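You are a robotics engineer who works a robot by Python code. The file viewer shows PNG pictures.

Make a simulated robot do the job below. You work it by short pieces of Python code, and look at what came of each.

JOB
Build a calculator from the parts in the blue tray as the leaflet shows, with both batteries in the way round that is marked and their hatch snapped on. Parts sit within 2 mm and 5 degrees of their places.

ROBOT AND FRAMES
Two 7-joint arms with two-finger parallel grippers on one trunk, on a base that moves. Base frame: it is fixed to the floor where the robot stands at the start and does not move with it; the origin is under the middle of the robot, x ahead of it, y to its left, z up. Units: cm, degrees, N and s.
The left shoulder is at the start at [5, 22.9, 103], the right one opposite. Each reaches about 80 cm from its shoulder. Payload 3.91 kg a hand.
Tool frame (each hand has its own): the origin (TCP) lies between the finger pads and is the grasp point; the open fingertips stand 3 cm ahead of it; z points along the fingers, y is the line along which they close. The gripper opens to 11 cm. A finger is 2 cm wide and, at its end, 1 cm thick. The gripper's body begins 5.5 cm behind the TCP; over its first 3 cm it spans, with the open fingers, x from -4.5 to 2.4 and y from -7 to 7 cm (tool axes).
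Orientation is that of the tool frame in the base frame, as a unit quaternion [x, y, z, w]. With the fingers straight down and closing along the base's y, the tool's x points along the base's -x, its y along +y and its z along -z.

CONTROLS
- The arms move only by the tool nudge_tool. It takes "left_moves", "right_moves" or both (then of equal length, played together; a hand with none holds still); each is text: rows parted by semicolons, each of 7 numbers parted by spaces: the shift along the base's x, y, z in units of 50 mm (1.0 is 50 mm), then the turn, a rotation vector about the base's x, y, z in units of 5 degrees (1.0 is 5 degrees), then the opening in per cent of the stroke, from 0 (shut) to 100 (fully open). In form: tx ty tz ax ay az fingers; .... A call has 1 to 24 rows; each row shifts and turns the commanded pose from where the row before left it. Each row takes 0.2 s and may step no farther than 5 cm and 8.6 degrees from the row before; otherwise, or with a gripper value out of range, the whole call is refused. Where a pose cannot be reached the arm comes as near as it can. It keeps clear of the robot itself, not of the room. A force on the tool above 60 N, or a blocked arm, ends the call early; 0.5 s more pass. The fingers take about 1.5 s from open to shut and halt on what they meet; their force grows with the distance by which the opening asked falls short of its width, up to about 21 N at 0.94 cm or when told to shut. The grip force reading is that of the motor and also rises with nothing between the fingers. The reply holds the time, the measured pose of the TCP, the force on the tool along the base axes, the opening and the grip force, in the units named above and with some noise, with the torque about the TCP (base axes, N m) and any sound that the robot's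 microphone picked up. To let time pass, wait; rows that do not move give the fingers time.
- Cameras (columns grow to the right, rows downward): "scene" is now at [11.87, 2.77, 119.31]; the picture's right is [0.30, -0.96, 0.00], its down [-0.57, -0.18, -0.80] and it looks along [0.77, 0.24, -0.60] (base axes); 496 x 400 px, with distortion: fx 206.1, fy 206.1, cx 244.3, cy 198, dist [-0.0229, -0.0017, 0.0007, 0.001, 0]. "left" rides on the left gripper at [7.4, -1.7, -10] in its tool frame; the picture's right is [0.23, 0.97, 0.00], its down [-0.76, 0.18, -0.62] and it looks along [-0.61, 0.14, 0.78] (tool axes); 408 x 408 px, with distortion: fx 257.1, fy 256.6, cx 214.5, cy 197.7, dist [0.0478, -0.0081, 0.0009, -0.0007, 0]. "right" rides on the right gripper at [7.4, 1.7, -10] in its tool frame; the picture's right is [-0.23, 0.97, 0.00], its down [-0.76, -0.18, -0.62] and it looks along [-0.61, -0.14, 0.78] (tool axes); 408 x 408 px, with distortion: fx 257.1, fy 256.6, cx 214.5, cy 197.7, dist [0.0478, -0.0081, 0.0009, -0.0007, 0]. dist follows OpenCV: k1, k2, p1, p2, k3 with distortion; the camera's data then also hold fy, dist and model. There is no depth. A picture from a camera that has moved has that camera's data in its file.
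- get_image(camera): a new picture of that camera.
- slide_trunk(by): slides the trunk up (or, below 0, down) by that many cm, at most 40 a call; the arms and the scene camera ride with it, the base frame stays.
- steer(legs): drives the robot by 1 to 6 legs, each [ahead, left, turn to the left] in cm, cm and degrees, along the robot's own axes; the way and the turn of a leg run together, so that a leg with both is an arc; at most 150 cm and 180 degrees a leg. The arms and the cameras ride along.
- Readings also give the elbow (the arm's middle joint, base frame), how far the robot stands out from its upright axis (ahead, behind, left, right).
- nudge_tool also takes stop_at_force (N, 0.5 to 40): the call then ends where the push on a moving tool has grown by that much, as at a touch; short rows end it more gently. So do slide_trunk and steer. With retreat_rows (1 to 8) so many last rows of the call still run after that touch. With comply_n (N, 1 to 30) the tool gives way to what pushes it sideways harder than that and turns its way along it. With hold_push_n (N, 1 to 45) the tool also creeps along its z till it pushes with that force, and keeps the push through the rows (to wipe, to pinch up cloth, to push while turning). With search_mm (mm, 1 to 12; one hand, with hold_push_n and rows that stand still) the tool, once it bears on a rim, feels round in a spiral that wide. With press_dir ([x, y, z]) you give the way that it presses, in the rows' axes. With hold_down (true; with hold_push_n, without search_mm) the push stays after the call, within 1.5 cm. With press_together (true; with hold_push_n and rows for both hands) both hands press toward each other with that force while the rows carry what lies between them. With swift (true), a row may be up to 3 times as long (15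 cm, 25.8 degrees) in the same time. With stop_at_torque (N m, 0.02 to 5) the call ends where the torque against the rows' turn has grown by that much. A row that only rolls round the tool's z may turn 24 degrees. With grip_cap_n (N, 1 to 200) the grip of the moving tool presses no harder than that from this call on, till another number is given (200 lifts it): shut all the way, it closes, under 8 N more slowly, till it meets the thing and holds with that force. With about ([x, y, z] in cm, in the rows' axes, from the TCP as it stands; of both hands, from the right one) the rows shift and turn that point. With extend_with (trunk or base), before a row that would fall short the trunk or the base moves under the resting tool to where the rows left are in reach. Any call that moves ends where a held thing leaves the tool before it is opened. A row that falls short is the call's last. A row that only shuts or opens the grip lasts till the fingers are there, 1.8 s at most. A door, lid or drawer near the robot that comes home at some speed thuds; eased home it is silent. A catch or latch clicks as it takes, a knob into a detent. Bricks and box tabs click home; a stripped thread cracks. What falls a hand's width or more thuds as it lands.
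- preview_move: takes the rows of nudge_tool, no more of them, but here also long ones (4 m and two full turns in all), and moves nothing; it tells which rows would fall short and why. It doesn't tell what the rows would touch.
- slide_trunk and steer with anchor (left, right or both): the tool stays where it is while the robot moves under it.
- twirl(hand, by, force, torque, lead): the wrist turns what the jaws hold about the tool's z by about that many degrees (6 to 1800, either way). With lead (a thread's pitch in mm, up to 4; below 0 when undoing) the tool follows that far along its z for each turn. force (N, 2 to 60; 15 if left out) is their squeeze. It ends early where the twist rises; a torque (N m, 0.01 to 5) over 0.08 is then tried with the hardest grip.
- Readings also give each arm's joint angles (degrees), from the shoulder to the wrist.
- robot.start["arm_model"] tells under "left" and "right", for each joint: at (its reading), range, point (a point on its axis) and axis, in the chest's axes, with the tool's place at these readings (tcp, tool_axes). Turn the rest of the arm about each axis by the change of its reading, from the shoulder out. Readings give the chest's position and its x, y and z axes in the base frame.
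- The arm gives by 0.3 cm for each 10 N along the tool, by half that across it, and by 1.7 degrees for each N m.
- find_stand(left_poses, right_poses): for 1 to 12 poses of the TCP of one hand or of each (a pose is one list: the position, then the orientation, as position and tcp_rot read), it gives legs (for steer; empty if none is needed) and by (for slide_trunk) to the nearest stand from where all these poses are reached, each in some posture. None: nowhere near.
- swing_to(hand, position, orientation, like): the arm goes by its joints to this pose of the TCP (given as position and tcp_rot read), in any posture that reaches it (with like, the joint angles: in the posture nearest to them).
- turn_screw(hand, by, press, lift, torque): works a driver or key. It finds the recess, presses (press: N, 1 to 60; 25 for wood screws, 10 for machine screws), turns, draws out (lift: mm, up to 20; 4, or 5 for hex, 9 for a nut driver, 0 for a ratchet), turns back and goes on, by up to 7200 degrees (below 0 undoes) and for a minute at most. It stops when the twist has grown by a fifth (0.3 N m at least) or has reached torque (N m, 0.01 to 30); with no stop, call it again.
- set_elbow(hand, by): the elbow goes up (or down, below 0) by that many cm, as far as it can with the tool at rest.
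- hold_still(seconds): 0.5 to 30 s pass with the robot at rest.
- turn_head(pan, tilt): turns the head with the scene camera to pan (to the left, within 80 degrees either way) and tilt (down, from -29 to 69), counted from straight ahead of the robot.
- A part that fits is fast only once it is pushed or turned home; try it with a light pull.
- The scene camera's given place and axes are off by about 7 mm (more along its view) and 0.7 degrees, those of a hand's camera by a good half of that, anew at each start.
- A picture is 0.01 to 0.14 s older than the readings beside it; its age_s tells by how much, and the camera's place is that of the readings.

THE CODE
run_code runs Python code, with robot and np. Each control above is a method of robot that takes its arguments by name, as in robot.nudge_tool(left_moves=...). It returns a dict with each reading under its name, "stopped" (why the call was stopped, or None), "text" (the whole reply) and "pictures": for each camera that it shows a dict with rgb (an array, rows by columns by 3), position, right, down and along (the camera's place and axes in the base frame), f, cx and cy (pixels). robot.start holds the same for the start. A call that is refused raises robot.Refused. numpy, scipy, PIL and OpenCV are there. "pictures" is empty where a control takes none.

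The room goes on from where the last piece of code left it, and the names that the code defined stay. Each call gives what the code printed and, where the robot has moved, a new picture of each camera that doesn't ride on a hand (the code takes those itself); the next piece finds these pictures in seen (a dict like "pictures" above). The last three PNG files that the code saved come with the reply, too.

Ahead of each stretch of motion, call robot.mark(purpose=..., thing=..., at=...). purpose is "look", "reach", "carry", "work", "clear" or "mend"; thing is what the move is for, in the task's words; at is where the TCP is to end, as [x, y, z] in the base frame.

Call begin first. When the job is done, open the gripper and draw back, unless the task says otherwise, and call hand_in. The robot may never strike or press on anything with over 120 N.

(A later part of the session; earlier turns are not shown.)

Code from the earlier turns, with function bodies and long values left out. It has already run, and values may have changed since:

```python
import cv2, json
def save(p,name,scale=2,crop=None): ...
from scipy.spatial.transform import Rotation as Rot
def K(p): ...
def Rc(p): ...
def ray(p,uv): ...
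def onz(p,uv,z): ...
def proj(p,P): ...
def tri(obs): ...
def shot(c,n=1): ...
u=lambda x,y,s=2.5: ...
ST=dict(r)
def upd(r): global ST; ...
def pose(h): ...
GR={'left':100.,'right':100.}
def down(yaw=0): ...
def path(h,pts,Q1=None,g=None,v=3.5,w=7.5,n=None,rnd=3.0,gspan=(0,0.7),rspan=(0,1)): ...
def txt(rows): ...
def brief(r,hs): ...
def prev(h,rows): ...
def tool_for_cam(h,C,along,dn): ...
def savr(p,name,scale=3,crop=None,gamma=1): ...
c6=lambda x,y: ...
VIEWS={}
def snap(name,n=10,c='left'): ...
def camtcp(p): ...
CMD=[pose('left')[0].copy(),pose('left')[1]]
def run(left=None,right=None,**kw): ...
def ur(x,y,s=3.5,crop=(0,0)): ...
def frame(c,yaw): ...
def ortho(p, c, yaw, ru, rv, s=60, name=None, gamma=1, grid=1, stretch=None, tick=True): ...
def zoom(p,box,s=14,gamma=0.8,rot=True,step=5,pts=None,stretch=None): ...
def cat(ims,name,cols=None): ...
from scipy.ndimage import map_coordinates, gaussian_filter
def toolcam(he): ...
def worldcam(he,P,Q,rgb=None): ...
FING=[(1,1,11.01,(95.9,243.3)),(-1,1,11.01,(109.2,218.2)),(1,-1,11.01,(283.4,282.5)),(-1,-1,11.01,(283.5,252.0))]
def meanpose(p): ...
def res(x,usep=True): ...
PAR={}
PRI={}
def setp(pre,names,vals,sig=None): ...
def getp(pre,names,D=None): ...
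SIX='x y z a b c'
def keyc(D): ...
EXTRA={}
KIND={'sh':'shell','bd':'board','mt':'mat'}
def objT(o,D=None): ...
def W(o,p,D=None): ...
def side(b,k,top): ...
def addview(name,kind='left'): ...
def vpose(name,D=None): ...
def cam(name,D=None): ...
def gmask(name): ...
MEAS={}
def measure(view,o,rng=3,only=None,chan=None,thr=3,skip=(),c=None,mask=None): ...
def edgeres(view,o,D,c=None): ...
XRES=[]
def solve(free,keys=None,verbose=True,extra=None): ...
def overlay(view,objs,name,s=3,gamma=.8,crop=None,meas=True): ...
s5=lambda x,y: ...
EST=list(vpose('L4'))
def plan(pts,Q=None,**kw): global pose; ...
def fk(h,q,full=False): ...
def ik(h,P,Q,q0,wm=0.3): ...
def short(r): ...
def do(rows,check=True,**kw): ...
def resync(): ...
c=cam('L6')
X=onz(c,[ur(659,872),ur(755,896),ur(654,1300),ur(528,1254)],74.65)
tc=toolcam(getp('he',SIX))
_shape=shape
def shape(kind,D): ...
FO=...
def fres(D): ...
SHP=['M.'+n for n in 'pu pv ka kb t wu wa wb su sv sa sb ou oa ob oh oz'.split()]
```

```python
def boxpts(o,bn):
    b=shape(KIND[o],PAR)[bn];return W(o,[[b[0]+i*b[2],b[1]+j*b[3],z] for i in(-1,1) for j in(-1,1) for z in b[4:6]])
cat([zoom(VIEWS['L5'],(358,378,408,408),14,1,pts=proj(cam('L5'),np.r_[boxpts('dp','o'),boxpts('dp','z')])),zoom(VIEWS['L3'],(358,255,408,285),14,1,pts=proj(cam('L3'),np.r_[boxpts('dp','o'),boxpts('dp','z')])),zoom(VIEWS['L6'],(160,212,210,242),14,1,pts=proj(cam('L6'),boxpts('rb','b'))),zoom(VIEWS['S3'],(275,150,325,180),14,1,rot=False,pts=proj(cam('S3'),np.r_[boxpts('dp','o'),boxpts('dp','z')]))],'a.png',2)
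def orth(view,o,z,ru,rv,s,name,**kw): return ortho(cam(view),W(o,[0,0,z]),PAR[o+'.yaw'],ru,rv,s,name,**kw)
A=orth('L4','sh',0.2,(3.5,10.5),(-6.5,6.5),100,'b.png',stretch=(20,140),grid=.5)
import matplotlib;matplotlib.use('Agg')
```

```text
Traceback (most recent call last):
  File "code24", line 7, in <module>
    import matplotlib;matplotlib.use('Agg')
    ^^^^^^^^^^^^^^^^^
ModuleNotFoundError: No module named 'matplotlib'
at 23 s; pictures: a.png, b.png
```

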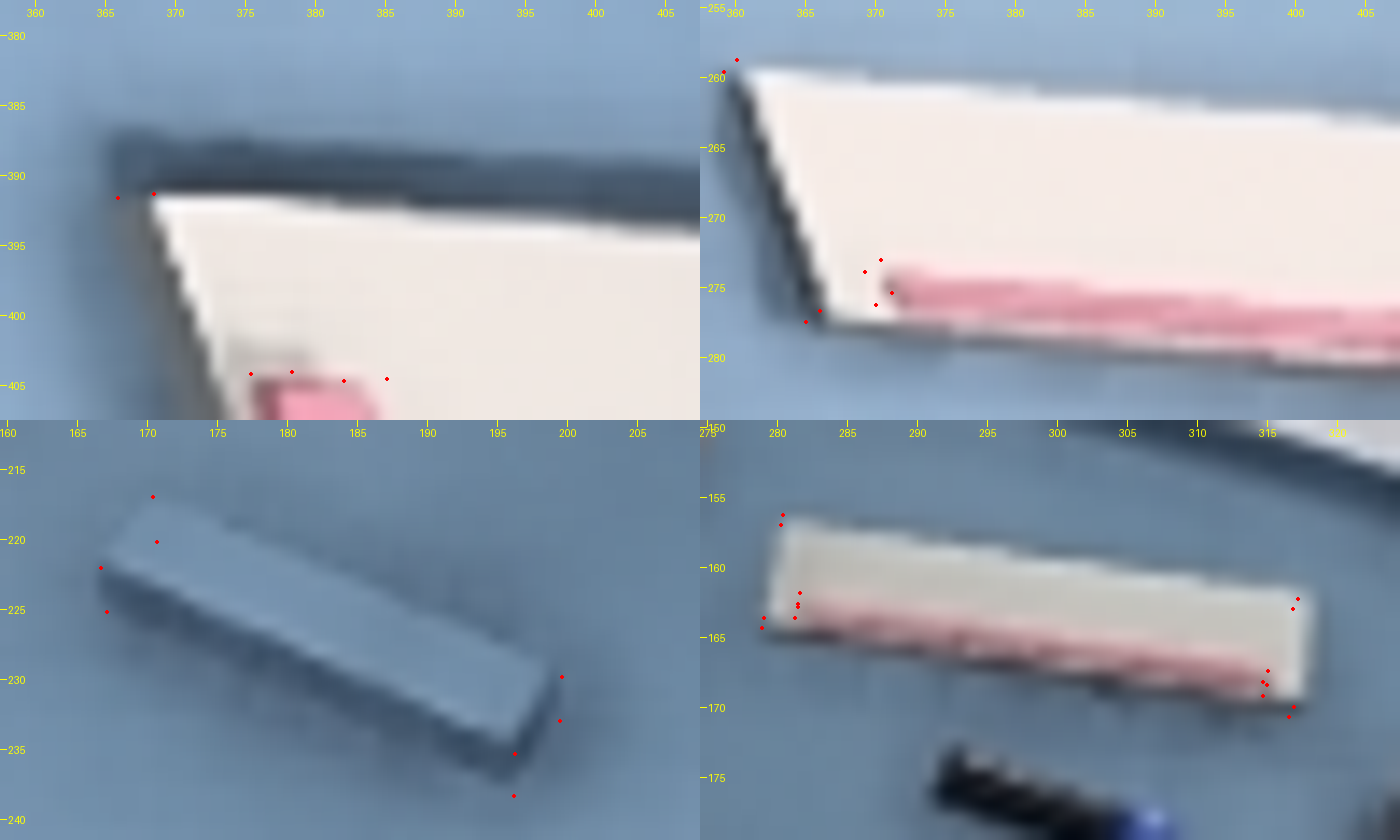

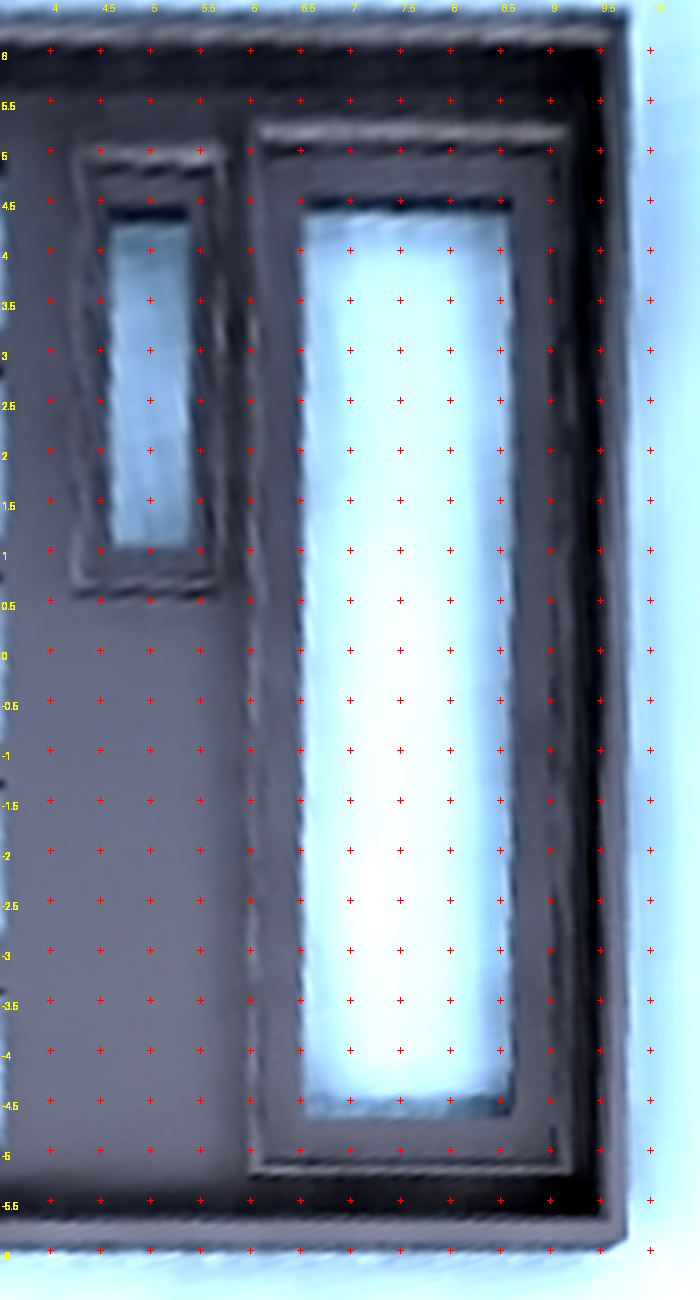

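```python
PAR['M.zh']=.2;PAR['M.dt']=.3
def setest(v): EST[0],EST[1]=vpose(v)
setest('L6')
G=W('dp',[0,0,0]);G[2]=78.05
robot.mark(purpose="reach",thing="display",at=[float(G[0]),float(G[1]),77.55])
r=do(plan([G],down(90+PAR['dp.yaw']),g=36,v=2.2))
snap('L7');addview('L7')
def fit(v,objs,free=(),rngs=(4,2,1.5),verbose=True):
    for it,g in enumerate(rngs):
        for o,kw in objs.items(): measure(v,o,g,**kw)
        solve([v]+list(free),[k for k in MEAS if k[0]==v or k[1] in free],verbose=verbose and it==len(rngs)-1)
    P_,Q_=vpose(v);print('vis pose',P_,(Q_*down().inv()).as_euler('ZYX',degrees=True),'vis-est',P_-EST[0],'vis-cmd',P_-CMD[0])
DP=dict(only=['o'],chan=[1,0,0],thr=10)
fit('L7',{'dp':DP})
overlay('L7',['dp','rb','sh'],'a.png',3.4,crop=(0,140,408,408));
```

```text
left P [83.19 10.11 78.14] ypr [97.1  0.1  0.2] F [-0.3, 0.5, -0.7] T [-0.02, 0.02, 0.02] w 4.02 gf 0.1 q [92.8, 10.3, -105.2, 72.2, -82.4, 76.9, -22.4] elb [67.25, 34.59, 103.94]
t 24.8 stopped: None {"left joints allow a turn about the tool's z of": [150.0, -200.0]}
L7 cam in tool [  7.373  -1.624 -10.259] read-cmd [-0.    -0.013 -0.027] camtcp-cmd [-0.129  0.003  0.194] rot [0.199 0.102 0.236]
L7 x=0.093(0.011) y=-0.021(0.013) z=-0.073(0.028) a=0.015(0.116) b=-0.022(0.119) c=0.099(0.099)
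{('L7', 'dp'): 0.2}
vis pose [83.219 10.097 78.178] [97.262  0.022  0.29 ] vis-est [ 0.077 -0.152  0.128] vis-cmd [ 0.029 -0.026  0.011]
at 25 s; pictures: scene, a.png
```

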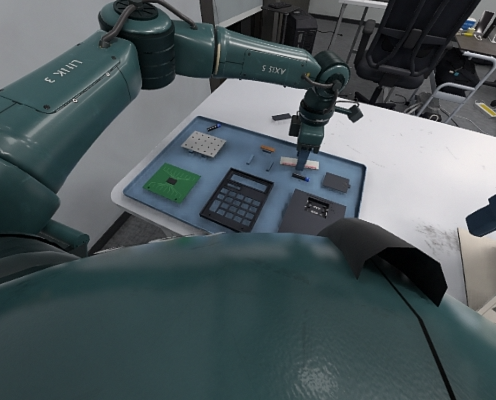

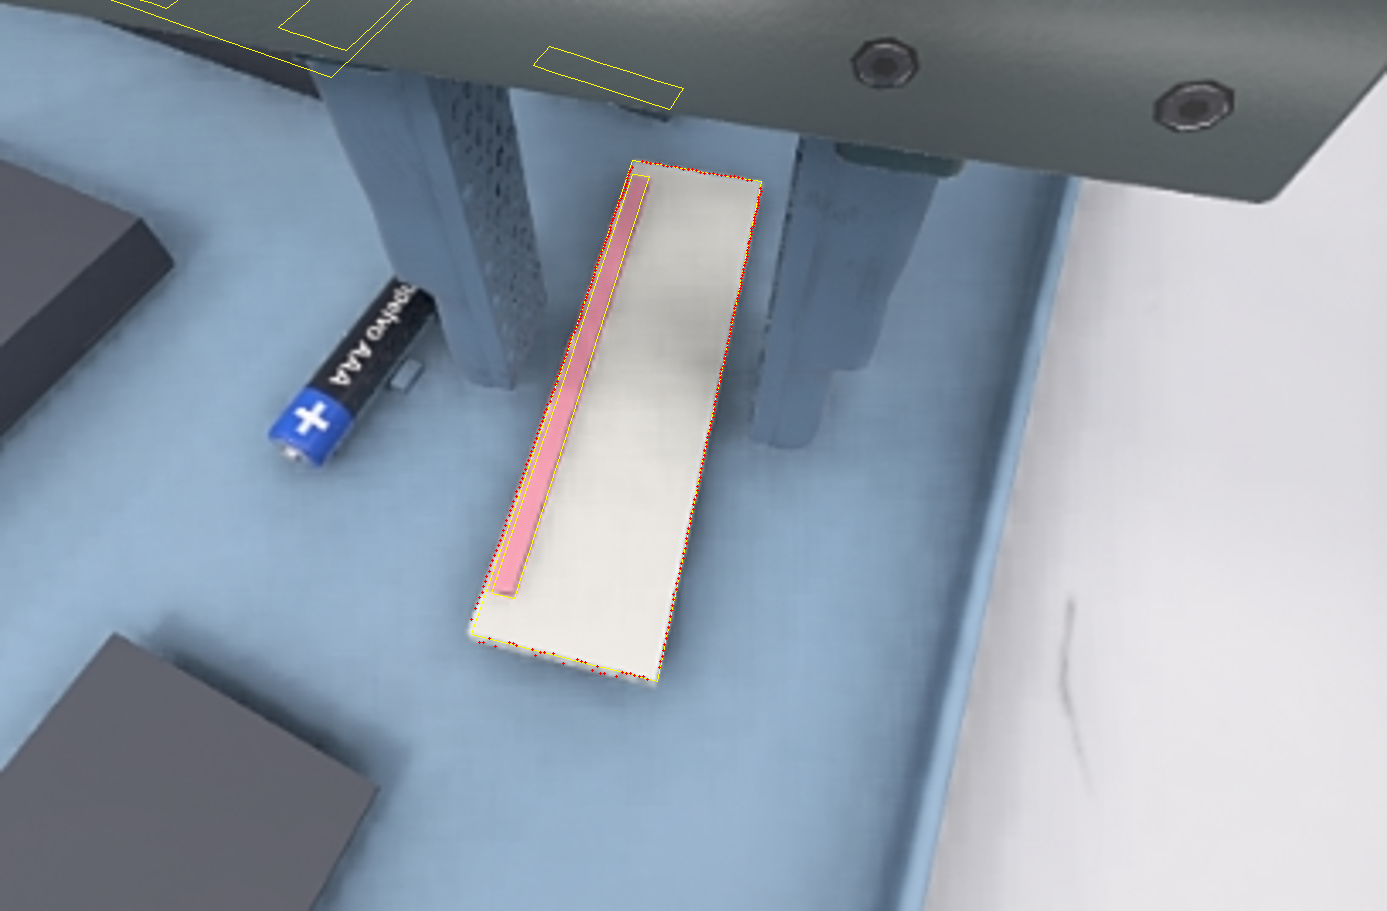

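```python
def lin(d,n,g=None,rv=(0,0,0)): return [list(np.array(d,float)/5/n)+list(np.array(rv,float)/5/n)+[GR['left'] if g is None else g] for i in range(n)]
setest('L7')
r=do(lin([-.07,.14,-.3],2)+lin([0,0,-.9],9),stop_at_force=2.5)
print(r['text'])
snap('L8');addview('L8');fit('L8',{'dp':DP})
```

```text
left P [83.17 10.32 77.37] ypr [97.2  0.1  0.3] F [0.1, 0.1, -0.5] T [-0.02, 0.0, 0.01] w 4.02 gf 0.1 q [92.1, 10.7, -105.5, 72.4, -83.0, 76.2, -22.4] elb [67.19, 34.69, 103.22]
t 27.2 stopped: stopped in row 9 (left hand): the force on the tool changed by as much as was asked; the commanded pose now lies on the row's line, as far along as the tool got {"left joints allow a turn about the tool's z of": [150.0, -210.0], 'stopped in row 9 (left hand)': "the force on the tool changed by as much as was asked; the commanded pose now lies on the row's line, as far along as the tool got"}
clock: 27.2
left_position: [83.17, 10.32, 77.37]
left_tcp_rot: [0.75, -0.661, -0.001, 0.003]
left_force: [0.1, 0.1, -0.5]
left_torque: [-0.02, 0.0, 0.01]
left_grip_width: 4.02
left_gripper_force: 0.1
left_joint angles: [92.1, 10.7, -105.5, 72.4, -83.0, 76.2, -22.4]
left_elbow: [67.19, 34.69, 103.22]
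right_position: [57.41, -13.01, 100.21]
right_tcp_rot: [-0.003, 1.0, -0.001, 0.001]
right_force: [0.6, 0.3, -0.1]
right_torque: [0.01, -0.01, -0.02]
right_grip_width: 11.02
right_gripper_force: 0.1
right_joint angles: [117.2, 61.4, -78.1, 135.7, -54.5, 104.3, -100.0]
right_elbow: [51.0, -41.27, 110.56]
left joints allow a turn about the tool's z of: [150.0, -210.0]
trunk travel left (down, up): [-24.7, 25.6]
robot x, y, heading: [31.57, 7.99, 0.3]
stands out: [57.7, 29.5, 33.6, 55.3]
chest position: [31.33, 7.97, 102.65]
chest axes: [[1.0, 0.003, 0.0], [-0.003, 1.0, 0.0], [0.0, 0.0, 1.0]]
head pan, tilt: [20.0, 55.9]
stopped in row 9 (left hand): the force on the tool changed by as much as was asked; the commanded pose now lies on the row's line, as far along as the tool got
L8 cam in tool [  7.257  -1.646 -10.182] read-cmd [0. 0. 0.] camtcp-cmd [-0.073  0.153  0.144] rot [ 0.104 -0.008  0.024]
L8 x=0.038(0.010) y=0.046(0.016) z=-0.051(0.028) a=0.022(0.116) b=-0.012(0.119) c=0.127(0.098)
{('L8', 'dp'): 0.2}
vis pose [83.172 10.442 77.391] [97.358  0.07   0.309] vis-est [0.002 0.122 0.021] vis-cmd [0.002 0.122 0.021]
at 27 s; pictures: scene
```

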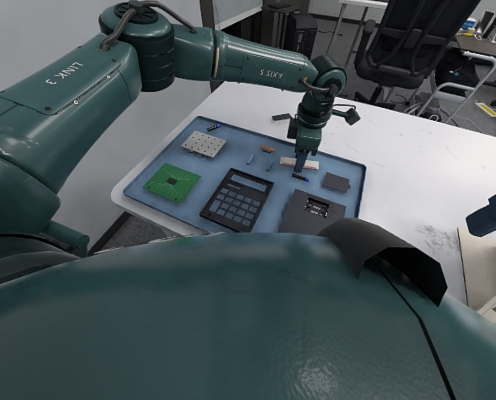

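```python
for v in('L3','L4','L5','S3'): measure(v,'sh',1.5,only=None if v!='S3' else ['win','out','k'],skip=[('win',3),('sol',3)]+([(k,3) for k in keyc(PAR)] if v in('L3',) else [('k%d0'%i,3) for i in range(4)]))
PAR['M.wb']=4.6
for v in('L3','L4','L5','S3'): measure(v,'sh',2,only=None if v!='S3' else ['win','out','k'],skip=[('win',3)]+([(k,3) for k in keyc(PAR)]+[('sol',3)] if v in('L3',) else [('k%d0'%i,3) for i in range(4)]))
ALLF=['he','fing','sh','dp','bd','mt','rb','L3','L4','L5','L6','L7','L8','S3']+SHP+['M.'+n for n in 'da db ba bb ma mb ra rb rv'.split()]
solve(ALLF)
cat([zoom(VIEWS['L8'],(130,305,205,350),14,1,pts=proj(cam('L8'),np.r_[boxpts('dp','o'),boxpts('dp','z')]))],'a.png')
```

```text
he x=0.148(0.056) y=-0.261(0.033) z=-0.681(0.092) a=0.101(0.092) b=0.446(0.105) c=0.235(0.077)
fing a=0.968(0.009) w0=-0.013(0.033) w1=0.046(0.031) w2=0.022(0.031) d=0.184(0.054) z=2.999(0.040)
sh x=64.810(0.040) y=21.415(0.052) z=74.657(0.091) yaw=-4.949(0.093)
dp x=83.105(0.037) y=10.237(0.053) z=74.920(0.096) yaw=6.704(0.139)
bd x=65.596(0.054) y=38.126(0.065) z=75.621(0.124) yaw=-4.857(0.226)
mt x=80.510(0.085) y=36.876(0.062) z=75.815(0.143) yaw=-4.796(0.323)
rb x=79.865(0.124) y=20.105(0.110) z=74.901(0.256) yaw=-5.102(0.179)
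L3 x=-0.079(0.058) y=-0.036(0.060) z=0.057(0.060) a=0.045(0.098) b=0.132(0.105) c=0.102(0.075)
L4 x=0.083(0.036) y=0.047(0.038) z=0.030(0.037) a=0.046(0.090) b=-0.037(0.083) c=-0.015(0.069)
L5 x=0.010(0.036) y=-0.007(0.037) z=0.039(0.037) a=0.041(0.090) b=-0.018(0.084) c=-0.098(0.067)
L6 x=-0.082(0.040) y=-0.023(0.041) z=-0.056(0.048) a=-0.052(0.109) b=-0.013(0.097) c=-0.100(0.069)
L7 x=0.058(0.037) y=-0.025(0.038) z=-0.037(0.044) a=0.017(0.117) b=-0.011(0.119) c=0.033(0.105)
L8 x=0.003(0.037) y=0.041(0.038) z=-0.011(0.043) a=0.018(0.117) b=-0.003(0.119) c=0.051(0.105)
S3 x=0.314(0.145) y=0.206(0.182) z=-1.245(0.210) a=-0.086(0.193) b=-0.229(0.204) c=-0.403(0.139)
M.pu pu=1.867(0.005)
M.pv pv=2.091(0.005)
M.ka ka=0.692(0.004)
M.kb kb=0.848(0.005)
M.t t=0.220(0.018)
M.wu wu=7.585(0.019)
M.wa wa=1.056(0.006)
M.wb wb=4.646(0.020)
M.su su=4.966(0.014)
M.sv sv=2.841(0.015)
M.sa sa=0.400(0.007)
M.sb sb=1.698(0.014)
M.ou ou=1.990(0.009)
M.oa oa=7.666(0.024)
M.ob ob=5.979(0.020)
M.oh oh=0.761(0.023)
M.oz oz=-0.250(0.053)
M.da da=1.429(0.007)
M.db db=4.968(0.016)
M.ba ba=4.508(0.020)
M.bb bb=5.501(0.022)
M.ma ma=3.731(0.024)
M.mb mb=5.283(0.025)
M.ra ra=1.799(0.024)
M.rb rb=0.385(0.007)
M.rv rv=2.829(0.037)
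{('L3', 'sh'): 0.2, ('L4', 'sh'): 0.1, ('S3', 'sh'): 0.17, ('L5', 'sh'): 0.1, ('L6', 'sh'): 0.09, ('L3', 'dp'): 0.25, ('L5', 'dp'): 0.1, ('L6', 'dp'): 0.15, ('S3', 'dp'): 0.24, ('L3', 'bd'): 0.09, ('L3', 'mt'): 0.1, ('S3', 'bd'): 0.2, ('S3', 'mt'): 0.1, ('L4', 'rb'): 0.1, ('L5', 'rb'): 0.1, ('L7', 'dp'): 0.16, ('L8', 'dp'): 0.19}
at 27 s; pictures: a.png
```

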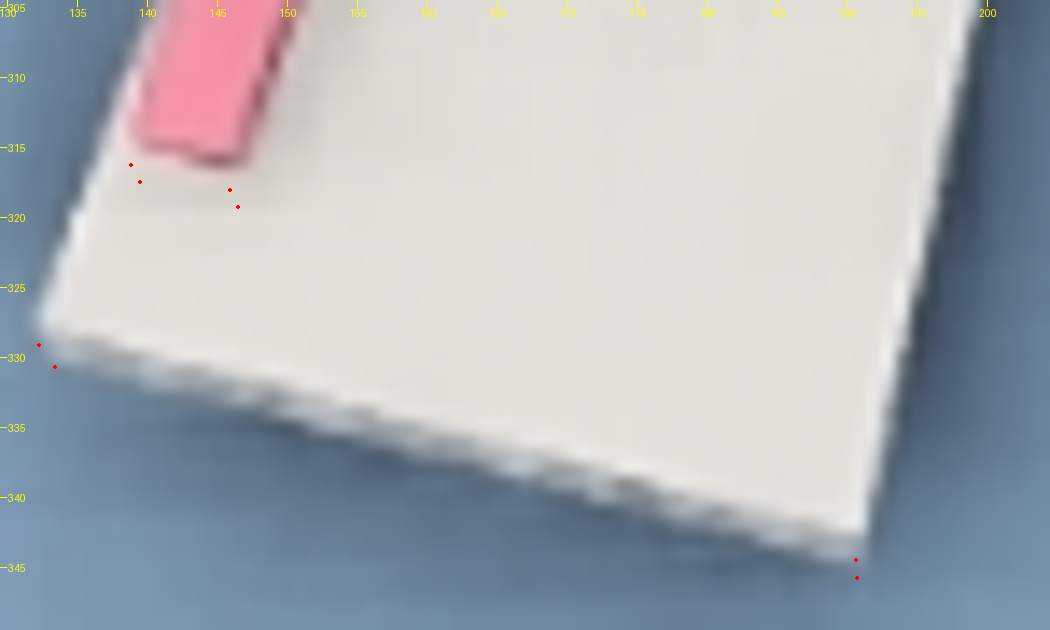

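```python
r=do(lin([0,-.1,.08],1)+lin([0,0,0],1,g=0),grip_cap_n=10)
snap('L9');addview('L9')
_measure=measure
def measure(view,o,rng=3,multi=None,**kw):
    if multi is None: return _measure(view,o,rng,**kw)
    out=[]
    for m in multi: _measure(view,o,rng,**m);out+=MEAS[(view,o)]
    MEAS[(view,o)]=out
DP=dict(multi=[dict(only=['o'],chan=[1,0,0],thr=10,skip=[('o',3),('o',2)]),dict(only=['z'],chan=[1,-1,0],thr=8)])
PAR['M.zb']=4.3
for it in range(2):
    for v in('L6','L7','L8'): measure(v,'dp',3-it,**DP)
    solve(ALLF+['M.zu','M.za','M.zb'],verbose=False)
for k in('he','sh','dp','L6','L7','L8','fing'): print(k,{n.split('.')[1]:round(v,3) for n,v in PAR.items() if n.startswith(k+'.')})
print(getp('M','da db zu za zb pu pv'),vpose('L7')[0],vpose('L8')[0])
def clone(src,dst,tilt=False,sig=(2,2,2,5)):
    KIND[dst]=KIND[src];setp(dst,'x y z yaw',getp(src,'x y z yaw'),sig)
    if tilt: setp(dst,'pitch roll',[PAR.get(src+'.pitch',0),PAR.get(src+'.roll',0)],tilt)
def inhand(v,o):
    P_,Q_=vpose(v);t,R=objT(o);return Q_.inv().apply(t-P_),Q_.inv()*Rot.from_matrix(R)
clone('dp','dp9',sig=(1,1,.02,5));
for g in(5,3,1.5): measure('L9','dp9',g,**DP);solve(['dp9'],[('L9','dp9')],verbose=g<2)
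print(inhand('L9','dp9')[0],inhand('L8','dp')[0])
overlay('L9',['dp9'],'a.png',3.4,crop=(0,140,408,408));
```

```text
left P [83.19 10.27 77.63] ypr [97.2  0.1  0.3] F [0.6, 1.5, 0.4] T [0.02, -0.02, -0.01] w 2.74 gf 9.3 q [92.2, 10.5, -105.5, 72.2, -82.9, 76.4, -22.5] elb [67.33, 34.73, 103.55]
t 29.2 stopped: None {"left joints allow a turn about the tool's z of": [150.0, -210.0]}
L9 cam in tool [  7.324  -1.628 -10.032] read-cmd [0.02 0.05 0.18] camtcp-cmd [-0.058  0.127  0.169] rot [ 0.083 -0.068  0.07 ]
he {'x': np.float64(0.163), 'y': np.float64(-0.261), 'z': np.float64(-0.686), 'a': np.float64(0.1), 'b': np.float64(0.41), 'c': np.float64(0.245)}
sh {'x': np.float64(64.808), 'y': np.float64(21.402), 'z': np.float64(74.667), 'yaw': np.float64(-4.973)}
dp {'x': np.float64(83.105), 'y': np.float64(10.091), 'z': np.float64(74.97), 'yaw': np.float64(6.603)}
L6 {'x': np.float64(-0.082), 'y': np.float64(-0.021), 'z': np.float64(-0.062), 'a': np.float64(-0.062), 'b': np.float64(-0.012), 'c': np.float64(-0.061)}
L7 {'x': np.float64(0.059), 'y': np.float64(0.012), 'z': np.float64(-0.059), 'a': np.float64(0.016), 'b': np.float64(-0.012), 'c': np.float64(0.042)}
L8 {'x': np.float64(0.016), 'y': np.float64(0.025), 'z': np.float64(0.017), 'a': np.float64(0.043), 'b': np.float64(-0.0), 'c': np.float64(0.039)}
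fing {'a': np.float64(0.969), 'w0': np.float64(-0.011), 'w1': np.float64(0.047), 'w2': np.float64(0.02), 'd': np.float64(0.189), 'z': np.float64(3.0)}
[ 1.456  5.088 -1.095  0.191  4.164  1.867  2.091] [83.185 10.13  78.191] [83.15  10.421 77.459]
dp9 x=83.112(0.008) y=10.144(0.014) z=74.993(0.017) yaw=6.849(0.147)
{('L9', 'dp9'): 0.2}
[0.154 0.046 2.632] [0.32  0.072 2.49 ]
at 29 s; pictures: scene, a.png
```

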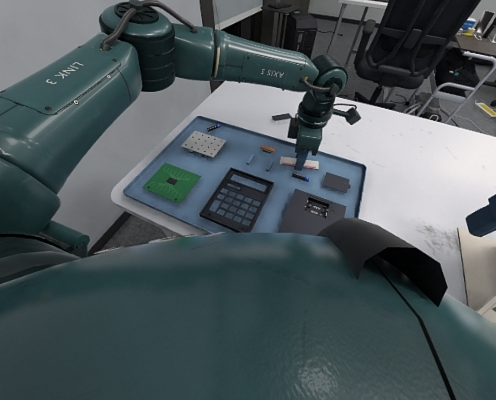

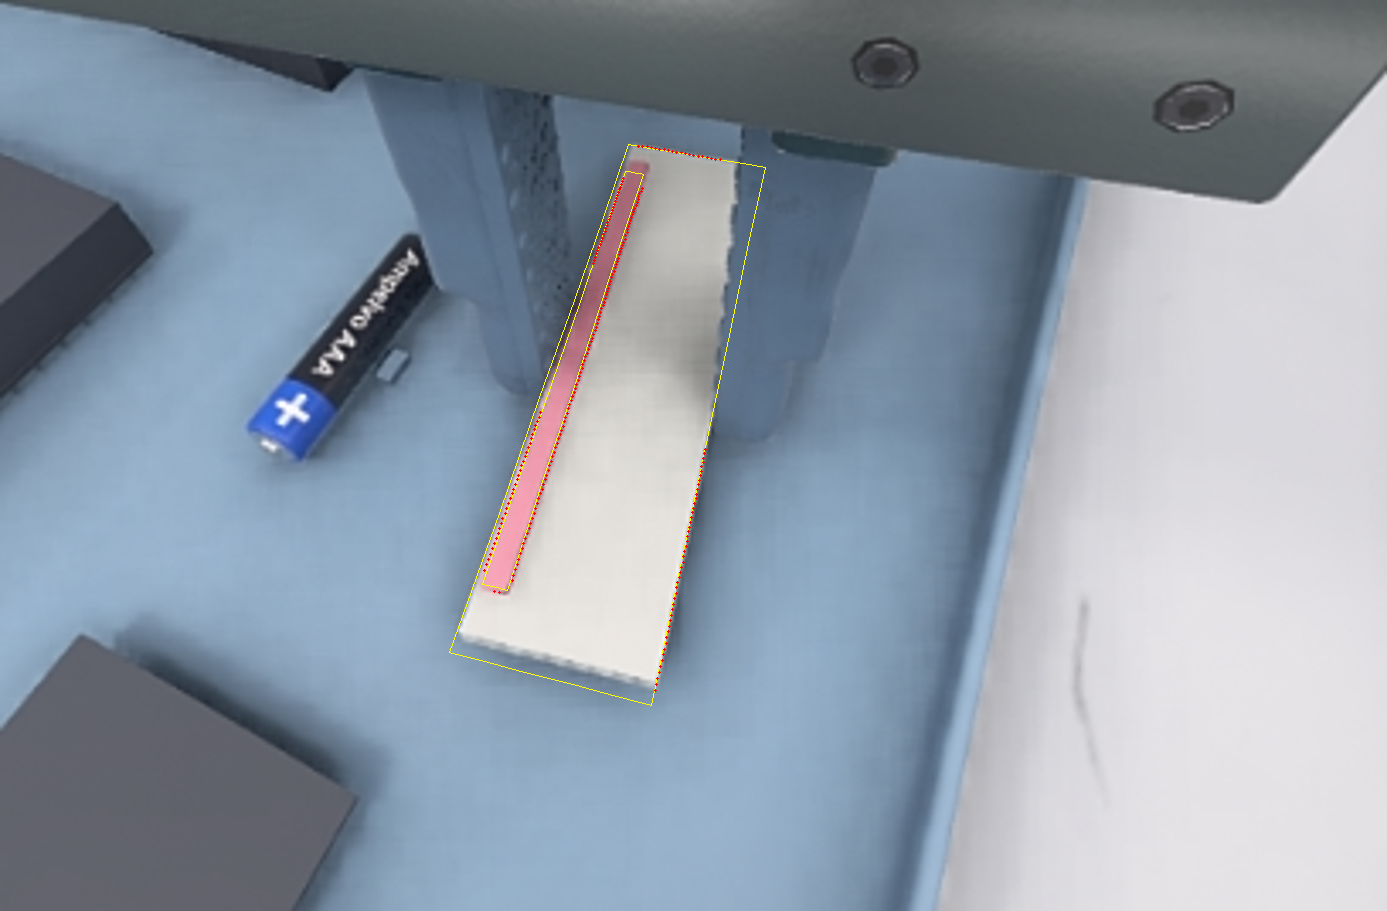

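```python
import inspect
def top_edge(view,o,rng=3):
    # display: all four top edges; on the end that faces the camera take the inner of the two steps
    _measure(view,o,rng,only=['o'],chan=[1,0,0],thr=10);ms=MEAS[(view,o)];c=cam(view);g=VIEWS[view]['rgb'][...,0];out=[]
    for m in ms:
        if m[1]==3:
            q=m[4];n=proj(c,W(o,[0,-PAR['M.db']-.1,0]))[0]-proj(c,W(o,[0,-PAR['M.db'],0]))[0];n/=np.linalg.norm(n);ss=np.arange(-5,1,.1);Q_=[]
            for x in q:
                pr=map_coordinates(g,[x[1]+n[1]*ss,x[0]+n[0]*ss],order=3);i=np.argmax(pr<pr[:12].mean()-25);Q_.append(x+n*ss[i])
            q=np.array(Q_);nrm=cv2.undistortPoints(q.reshape(-1,1,2),K(c),np.array(c['dist'])).reshape(-1,2);m=(m[0],3,True,np.c_[nrm,np.ones(len(q))],q)
        out.append(m)
    MEAS[(view,o)]=out
PAR['M.db']=4.93;PAR['M.da']=1.425;PAR['dp.y']=10.27;PAR['M.zb']=4.3;PAR['dp9.y']=10.3
for it in range(2):
    for v in('L7','L8'): top_edge(v,'dp',4-2*it)
    _measure('L6','dp',2.5,only=['o'],chan=[1,0,0],thr=10)
    solve(ALLF,verbose=False)
def show(*ks):
    for k in ks: print(k,{n.split('.')[1]:round(float(v),3) for n,v in PAR.items() if n.startswith(k+'.')})
show('he','sh','dp');print(getp('M','da db pu pv'),vpose('L7')[0],vpose('L8')[0])
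PRI['dp9.z']=(PAR['dp.z'],.2)
for g in(4,2): top_edge('L9','dp9',g);solve(['dp9'],[('L9','dp9')],verbose=g<3)
print(inhand('L9','dp9')[0],inhand('L8','dp')[0])
def goal(v,o,target,yaw):
    # tool pose that puts held object o (as seen in view v) at target, level, with that yaw
    t,R=inhand(v,o);Q_=Rot.from_euler('z',yaw,degrees=True)*R.inv();return np.array(target)-Q_.apply(t),Q_
setest('L9')
G,Q=goal('L9','dp9',W('sh',[PAR['M.wu'],0,1.7]),PAR['sh.yaw']);print(G)
robot.mark(purpose="carry",thing="display",at=[float(G[0]),float(G[1]),78.5])
r=do(plan([EST[0]+[0,0,3],[G[0],G[1],80.6],G],Q,v=2.0,rnd=1.5,rspan=(.15,.9)))
snap('L10');addview('L10');overlay('L10',['sh'],'a.png',3.4,crop=(0,140,408,408));
```

```text
he {'x': 0.121, 'y': -0.257, 'z': -0.612, 'a': 0.082, 'b': 0.393, 'c': 0.244}
sh {'x': 64.823, 'y': 21.446, 'z': 74.617, 'yaw': -4.969}
dp {'x': 83.092, 'y': 10.285, 'z': 74.884, 'yaw': 6.712}
[1.432 4.949 1.864 2.089] [83.179 10.113 78.21 ] [83.145 10.401 77.478]
dp9 x=83.122(0.010) y=10.337(0.010) z=74.939(0.024) yaw=6.721(0.160)
{('L9', 'dp9'): 0.19}
[-0.037  0.011  2.686] [0.105 0.053 2.594]
[72.394 20.757 79.003]
left P [72.5  20.52 78.99] ypr [85.5  0.2  0.2] F [-0.2, -0.3, -0.4] T [0.03, -0.03, 0.0] w 2.74 gf 10.1 q [97.1, 36.4, -107.4, 110.7, -89.0, 75.7, -21.4] elb [62.3, 47.81, 105.41]
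t 31.8 stopped: None {"left joints allow a turn about the tool's z of": [150.0, -190.0]}
L10 cam in tool [  7.225  -1.727 -10.054] read-cmd [ 0.087 -0.148  0.162] camtcp-cmd [0.111 0.052 0.187] rot [ 0.127 -0.129  0.079]
at 32 s; pictures: scene, a.png
```

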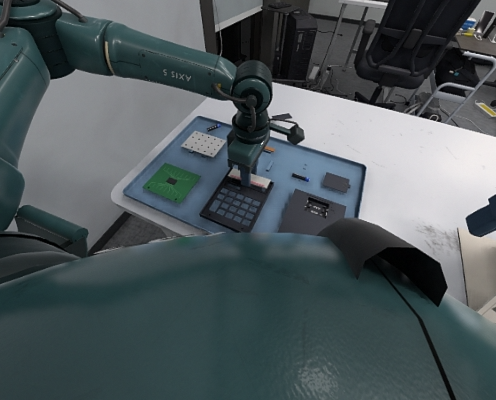

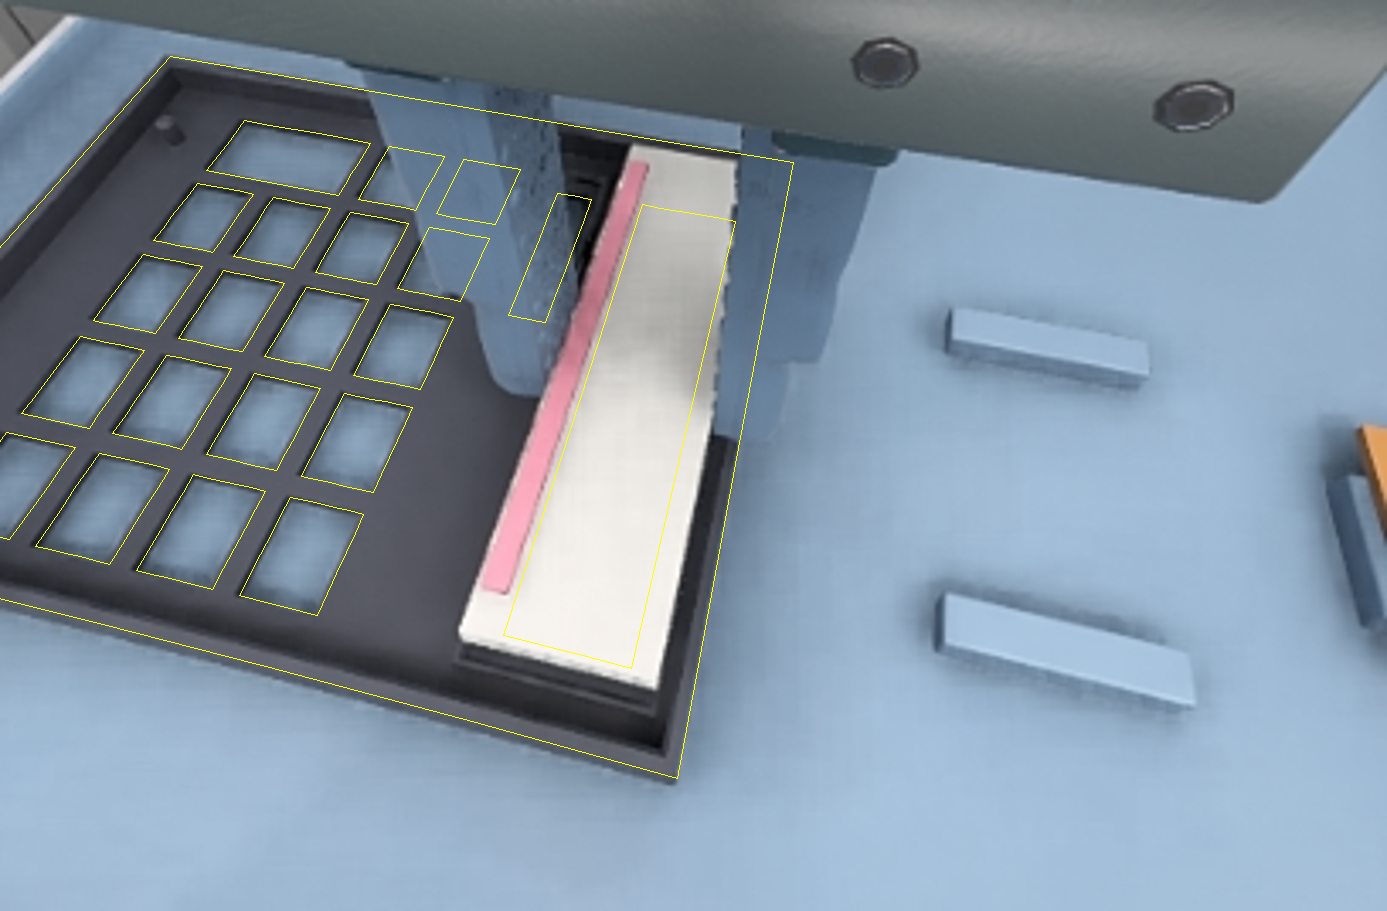

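```python
def held(v,dst,vs,src,tilt=.5,zs=.1):
    t,R=inhand(vs,src);P_,Q_=vpose(v);KIND[dst]=KIND[src];e=(Q_*R).as_euler('ZYX',degrees=True)
    setp(dst,'x y z yaw pitch roll',list(P_+Q_.apply(t))+list(e),[1,1,zs,5,tilt,tilt])
def rel(o,ref='sh'):
    t,R=objT(o);t0,R0_=objT(ref);return R0_.T@(t-t0),Rot.from_matrix(R0_.T@R).as_euler('ZYX',degrees=True)
def occ(v,o,bn='o'): VIEWS[v]['occ']=[proj(cam(v),boxpts(o,bn))]
SHK=dict(skip=[('k%d0'%i,3) for i in range(4)])
held('L10','dp10','L9','dp9');occ('L10','dp10')
fit('L10',{'sh':SHK,'rb':dict(thr=8)})
ALLF.append('L10');solve(ALLF,verbose=False);show('he','sh','rb');print(getp('M','da db pu pv oh'))
solve(['dp9'],[('L9','dp9')],verbose=False)
held('L10','dp10','L9','dp9')
for g in(3,2): top_edge('L10','dp10',g);solve(['dp10'],[('L10','dp10')],verbose=g<3)
print(inhand('L10','dp10')[0],rel('dp10'),PAR['M.wu'],vpose('L10')[0])
pk=lambda z,a,b:W('sh',[[PAR['M.wu']+i*a,j*b,z] for i in(-1,1) for j in(-1,1)])
cat([zoom(VIEWS['L10'],(125,315,210,375),14,.6,pts=proj(cam('L10'),np.r_[boxpts('dp10','o'),pk(.2,1.57,5.19)]))],'a.png')
```

```text
L10 x=0.028(0.006) y=0.016(0.006) z=-0.093(0.006) a=0.031(0.057) b=0.023(0.045) c=-0.116(0.024)
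{('L10', 'sh'): 0.1, ('L10', 'rb'): 0.1}
vis pose [72.54  20.636 78.91 ] [85.459  0.057  0.211] vis-est [ 0.147 -0.121 -0.093] vis-cmd [ 0.128 -0.032  0.082]
he {'x': 0.131, 'y': -0.265, 'z': -0.641, 'a': 0.066, 'b': 0.414, 'c': 0.231}
sh {'x': 64.806, 'y': 21.431, 'z': 74.652, 'yaw': -4.926}
rb {'x': 79.891, 'y': 20.166, 'z': 74.796, 'yaw': -5.034}
[1.434 4.958 1.864 2.089 0.761]
dp10 x=72.509(1.000) y=20.673(1.000) z=76.238(0.100) yaw=-5.024(5.000) pitch=-0.072(0.500) roll=0.033(0.500)
{}
[-0.035  0.013  2.685] (array([ 7.74 , -0.094,  1.586]), array([-0.098, -0.072,  0.033])) 7.57761495150326 [72.53  20.639 78.923]
at 32 s; pictures: a.png
```

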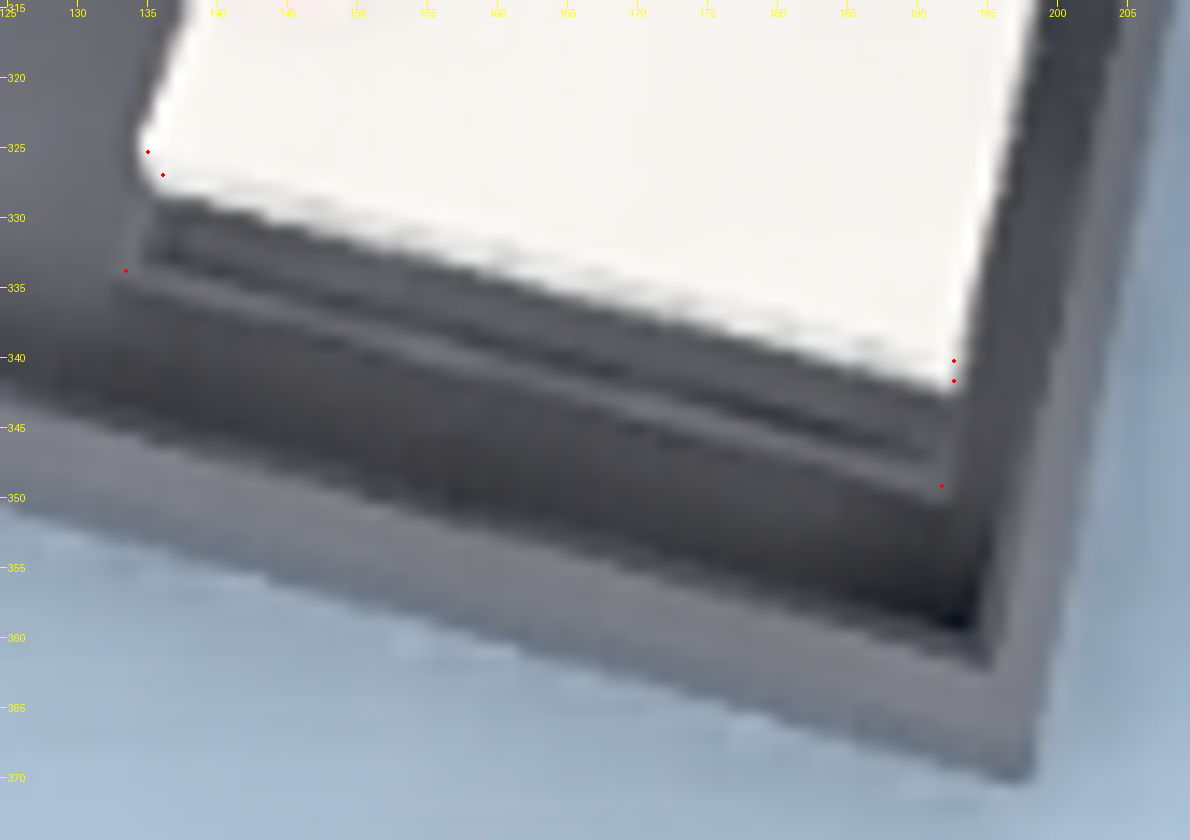

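```python
NV=[10]
def look(objs,src=None,rngs=(4,2,1.5),occb='o',verbose=False):
    NV[0]+=1;v='L%d'%NV[0];snap(v);addview(v)
    if src: held(v,'h',*src);occ(v,'h',occb)
    if objs: fit(v,objs,rngs=rngs,verbose=verbose)
    setest(v)
    if src: held(v,'h',*src);print('held in shell frame',*rel('h'))
    return v
def shv(du,dv,dz): return objT('sh')[1]@np.array([du,dv,dz])
r=do(lin(shv(-.16,.094,-.42),3),stop_at_force=3)
v=look({'sh':SHK,'rb':dict(thr=8)},('L9','dp9'))
```

```text
left P [72.32 20.58 78.52] ypr [85.5  0.2  0.2] F [-1.1, 0.5, 0.5] T [-0.02, -0.02, -0.01] w 2.74 gf 10.2 q [96.7, 36.5, -107.6, 110.9, -89.5, 75.4, -21.2] elb [62.32, 47.75, 105.16]
t 33.3 stopped: stopped in row 3 (left hand): the force on the tool changed by as much as was asked; the commanded pose now lies on the row's line, as far along as the tool got {"left joints allow a turn about the tool's z of": [150.0, -190.0], 'stopped in row 3 (left hand)': "the force on the tool changed by as much as was asked; the commanded pose now lies on the row's line, as far along as the tool got"}
L11 cam in tool [  7.359  -1.818 -10.133] read-cmd [0. 0. 0.] camtcp-cmd [0.101 0.066 0.11 ] rot [0.192 0.108 0.004]
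vis pose [72.403 20.696 78.573] [85.464  0.079  0.197] vis-est [0.083 0.116 0.053] vis-cmd [0.083 0.116 0.053]
held in shell frame [ 7.61  -0.048  1.235] [-0.116 -0.098  0.026]
at 33 s; pictures: scene
```

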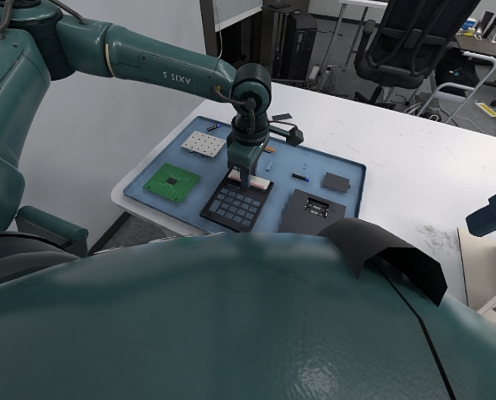

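```python
r=do(lin(shv(-.03,.04,.02),1))
v=look({'sh':SHK},('L9','dp9'),verbose=True)
cat([zoom(VIEWS[v],(125,315,210,375),14,.6,pts=proj(cam(v),np.r_[boxpts('h','o'),pk(.2,1.57,5.19)]))],'a.png')
overlay(v,['sh','rb','h'],'b.png',3.4,crop=(0,140,408,408));
```

```text
left P [72.21 20.7  78.62] ypr [85.5  0.2  0.2] F [-1.1, -0.1, 0.3] T [0.03, -0.01, 0.0] w 2.74 gf 10.2 q [96.8, 36.7, -107.6, 111.3, -89.6, 75.4, -21.0] elb [62.01, 48.0, 104.86]
t 33.7 stopped: None {"left joints allow a turn about the tool's z of": [150.0, -190.0]}
L12 cam in tool [  7.41   -1.672 -10.043] read-cmd [-0.084  0.078  0.08 ] camtcp-cmd [-0.092  0.107  0.098] rot [ 0.206 -0.101 -0.025]
L12 x=0.076(0.006) y=0.010(0.009) z=-0.040(0.017) a=0.020(0.065) b=0.041(0.076) c=-0.104(0.039)
{('L12', 'sh'): 0.1}
vis pose [72.282 20.724 78.589] [85.426  0.045  0.156] vis-est [-0.095 -0.015 -0.004] vis-cmd [-0.012  0.102  0.049]
held in shell frame [ 7.489 -0.029  1.251] [-0.154 -0.139  0.061]
at 34 s; pictures: scene, a.png, b.png
```

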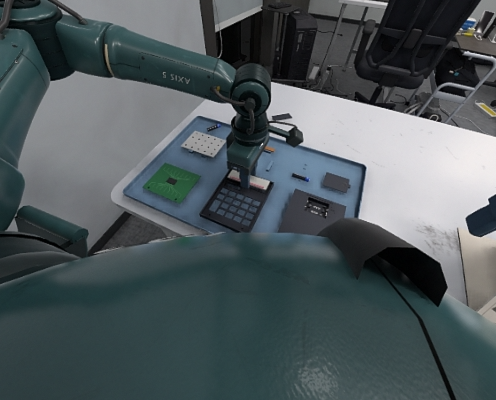

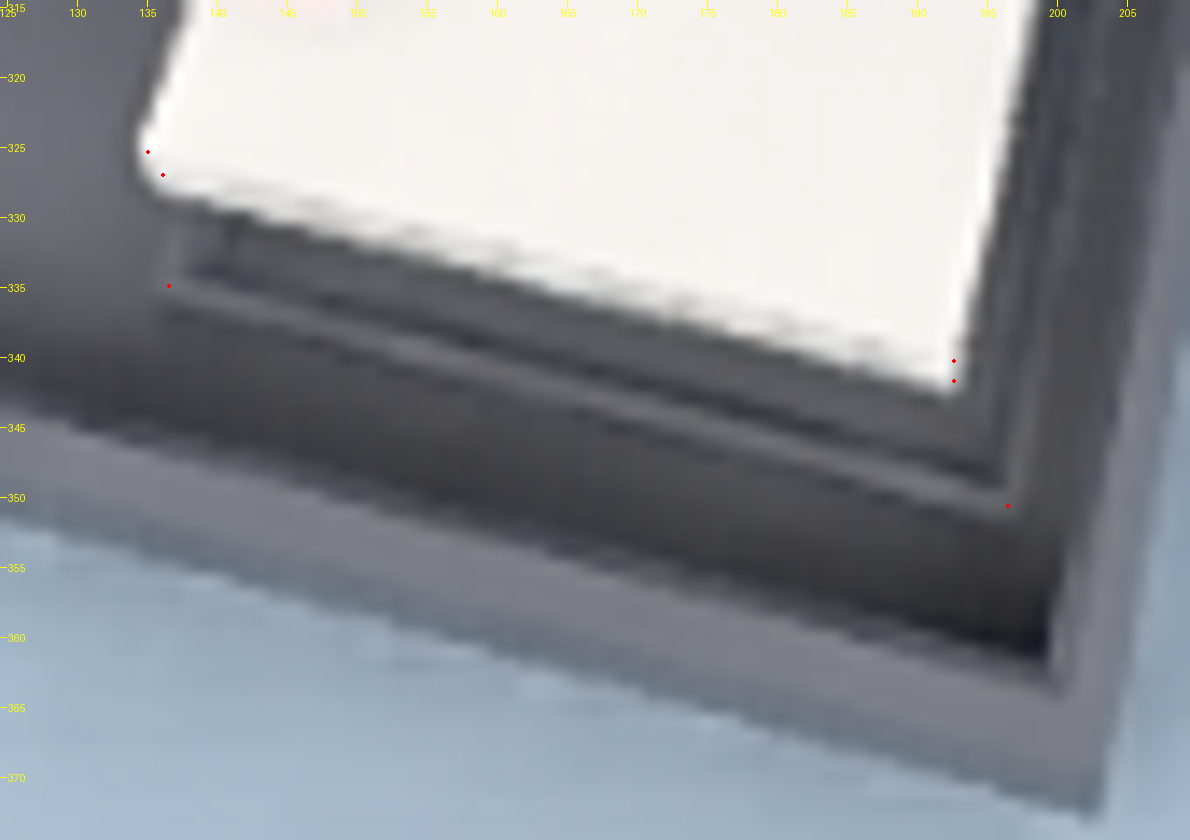

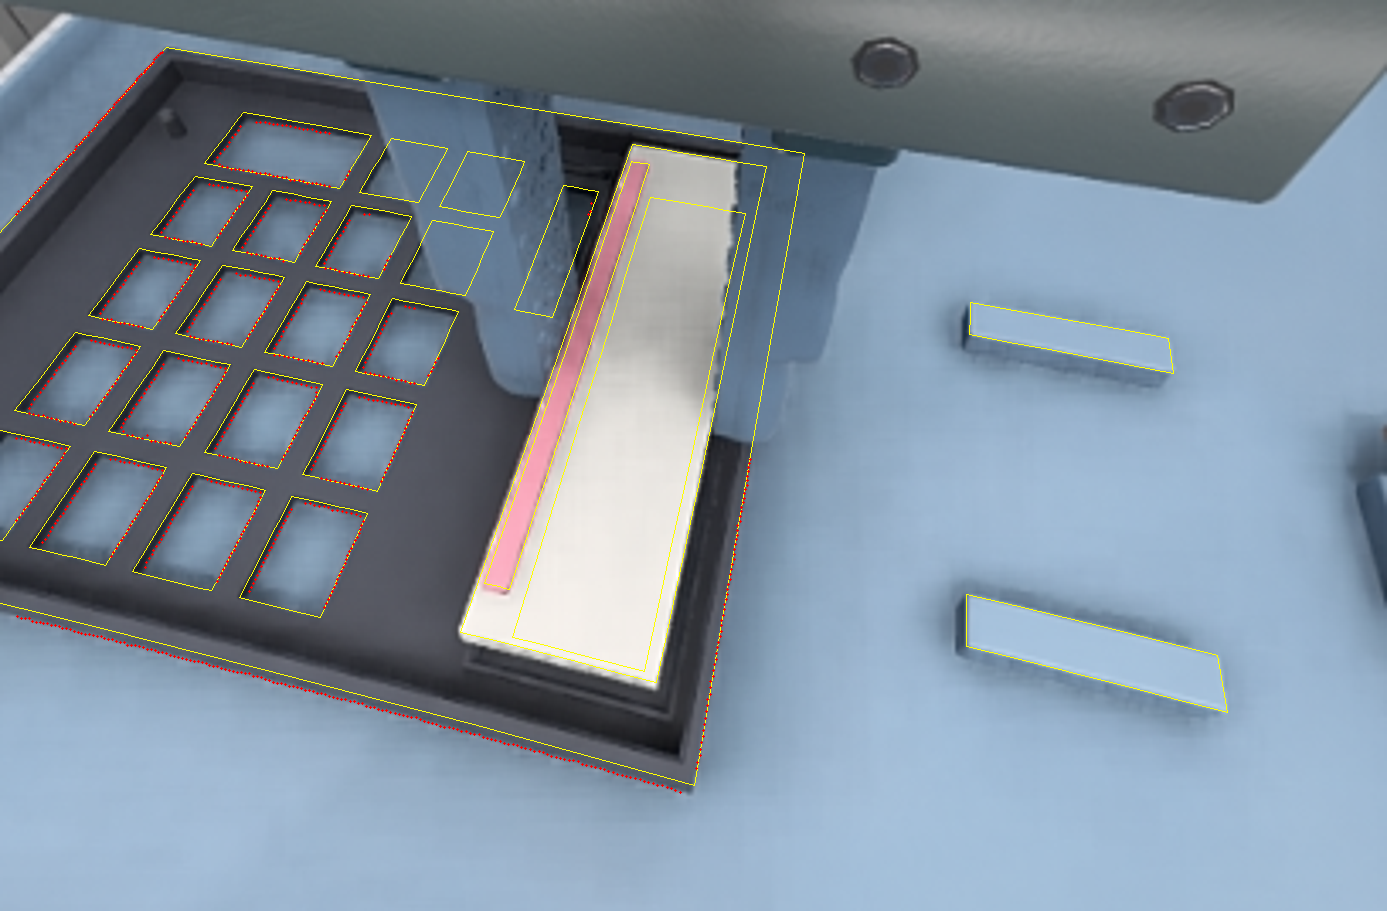

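```python
r=do(lin(shv(.075,.02,0),1))
v=look({'sh':SHK},('L9','dp9'))
```

```text
left P [72.24 20.57 78.66] ypr [85.5  0.2  0.2] F [-0.4, -0.4, -0.2] T [0.01, 0.02, -0.01] w 2.74 gf 10.0 q [96.8, 36.7, -107.6, 111.1, -89.5, 75.4, -21.3] elb [61.74, 47.91, 105.03]
t 34.1 stopped: None {"left joints allow a turn about the tool's z of": [150.0, -190.0]}
L13 cam in tool [  7.224  -1.867 -10.124] read-cmd [-0.13  -0.066  0.12 ] camtcp-cmd [0.042 0.122 0.213] rot [ 0.154 -0.004  0.075]
vis pose [72.346 20.765 78.592] [85.429  0.065  0.151] vis-est [-0.012  0.028  0.003] vis-cmd [-0.024  0.129  0.052]
held in shell frame [7.549 0.016 1.255] [-0.151 -0.144  0.041]
at 34 s; pictures: scene
```

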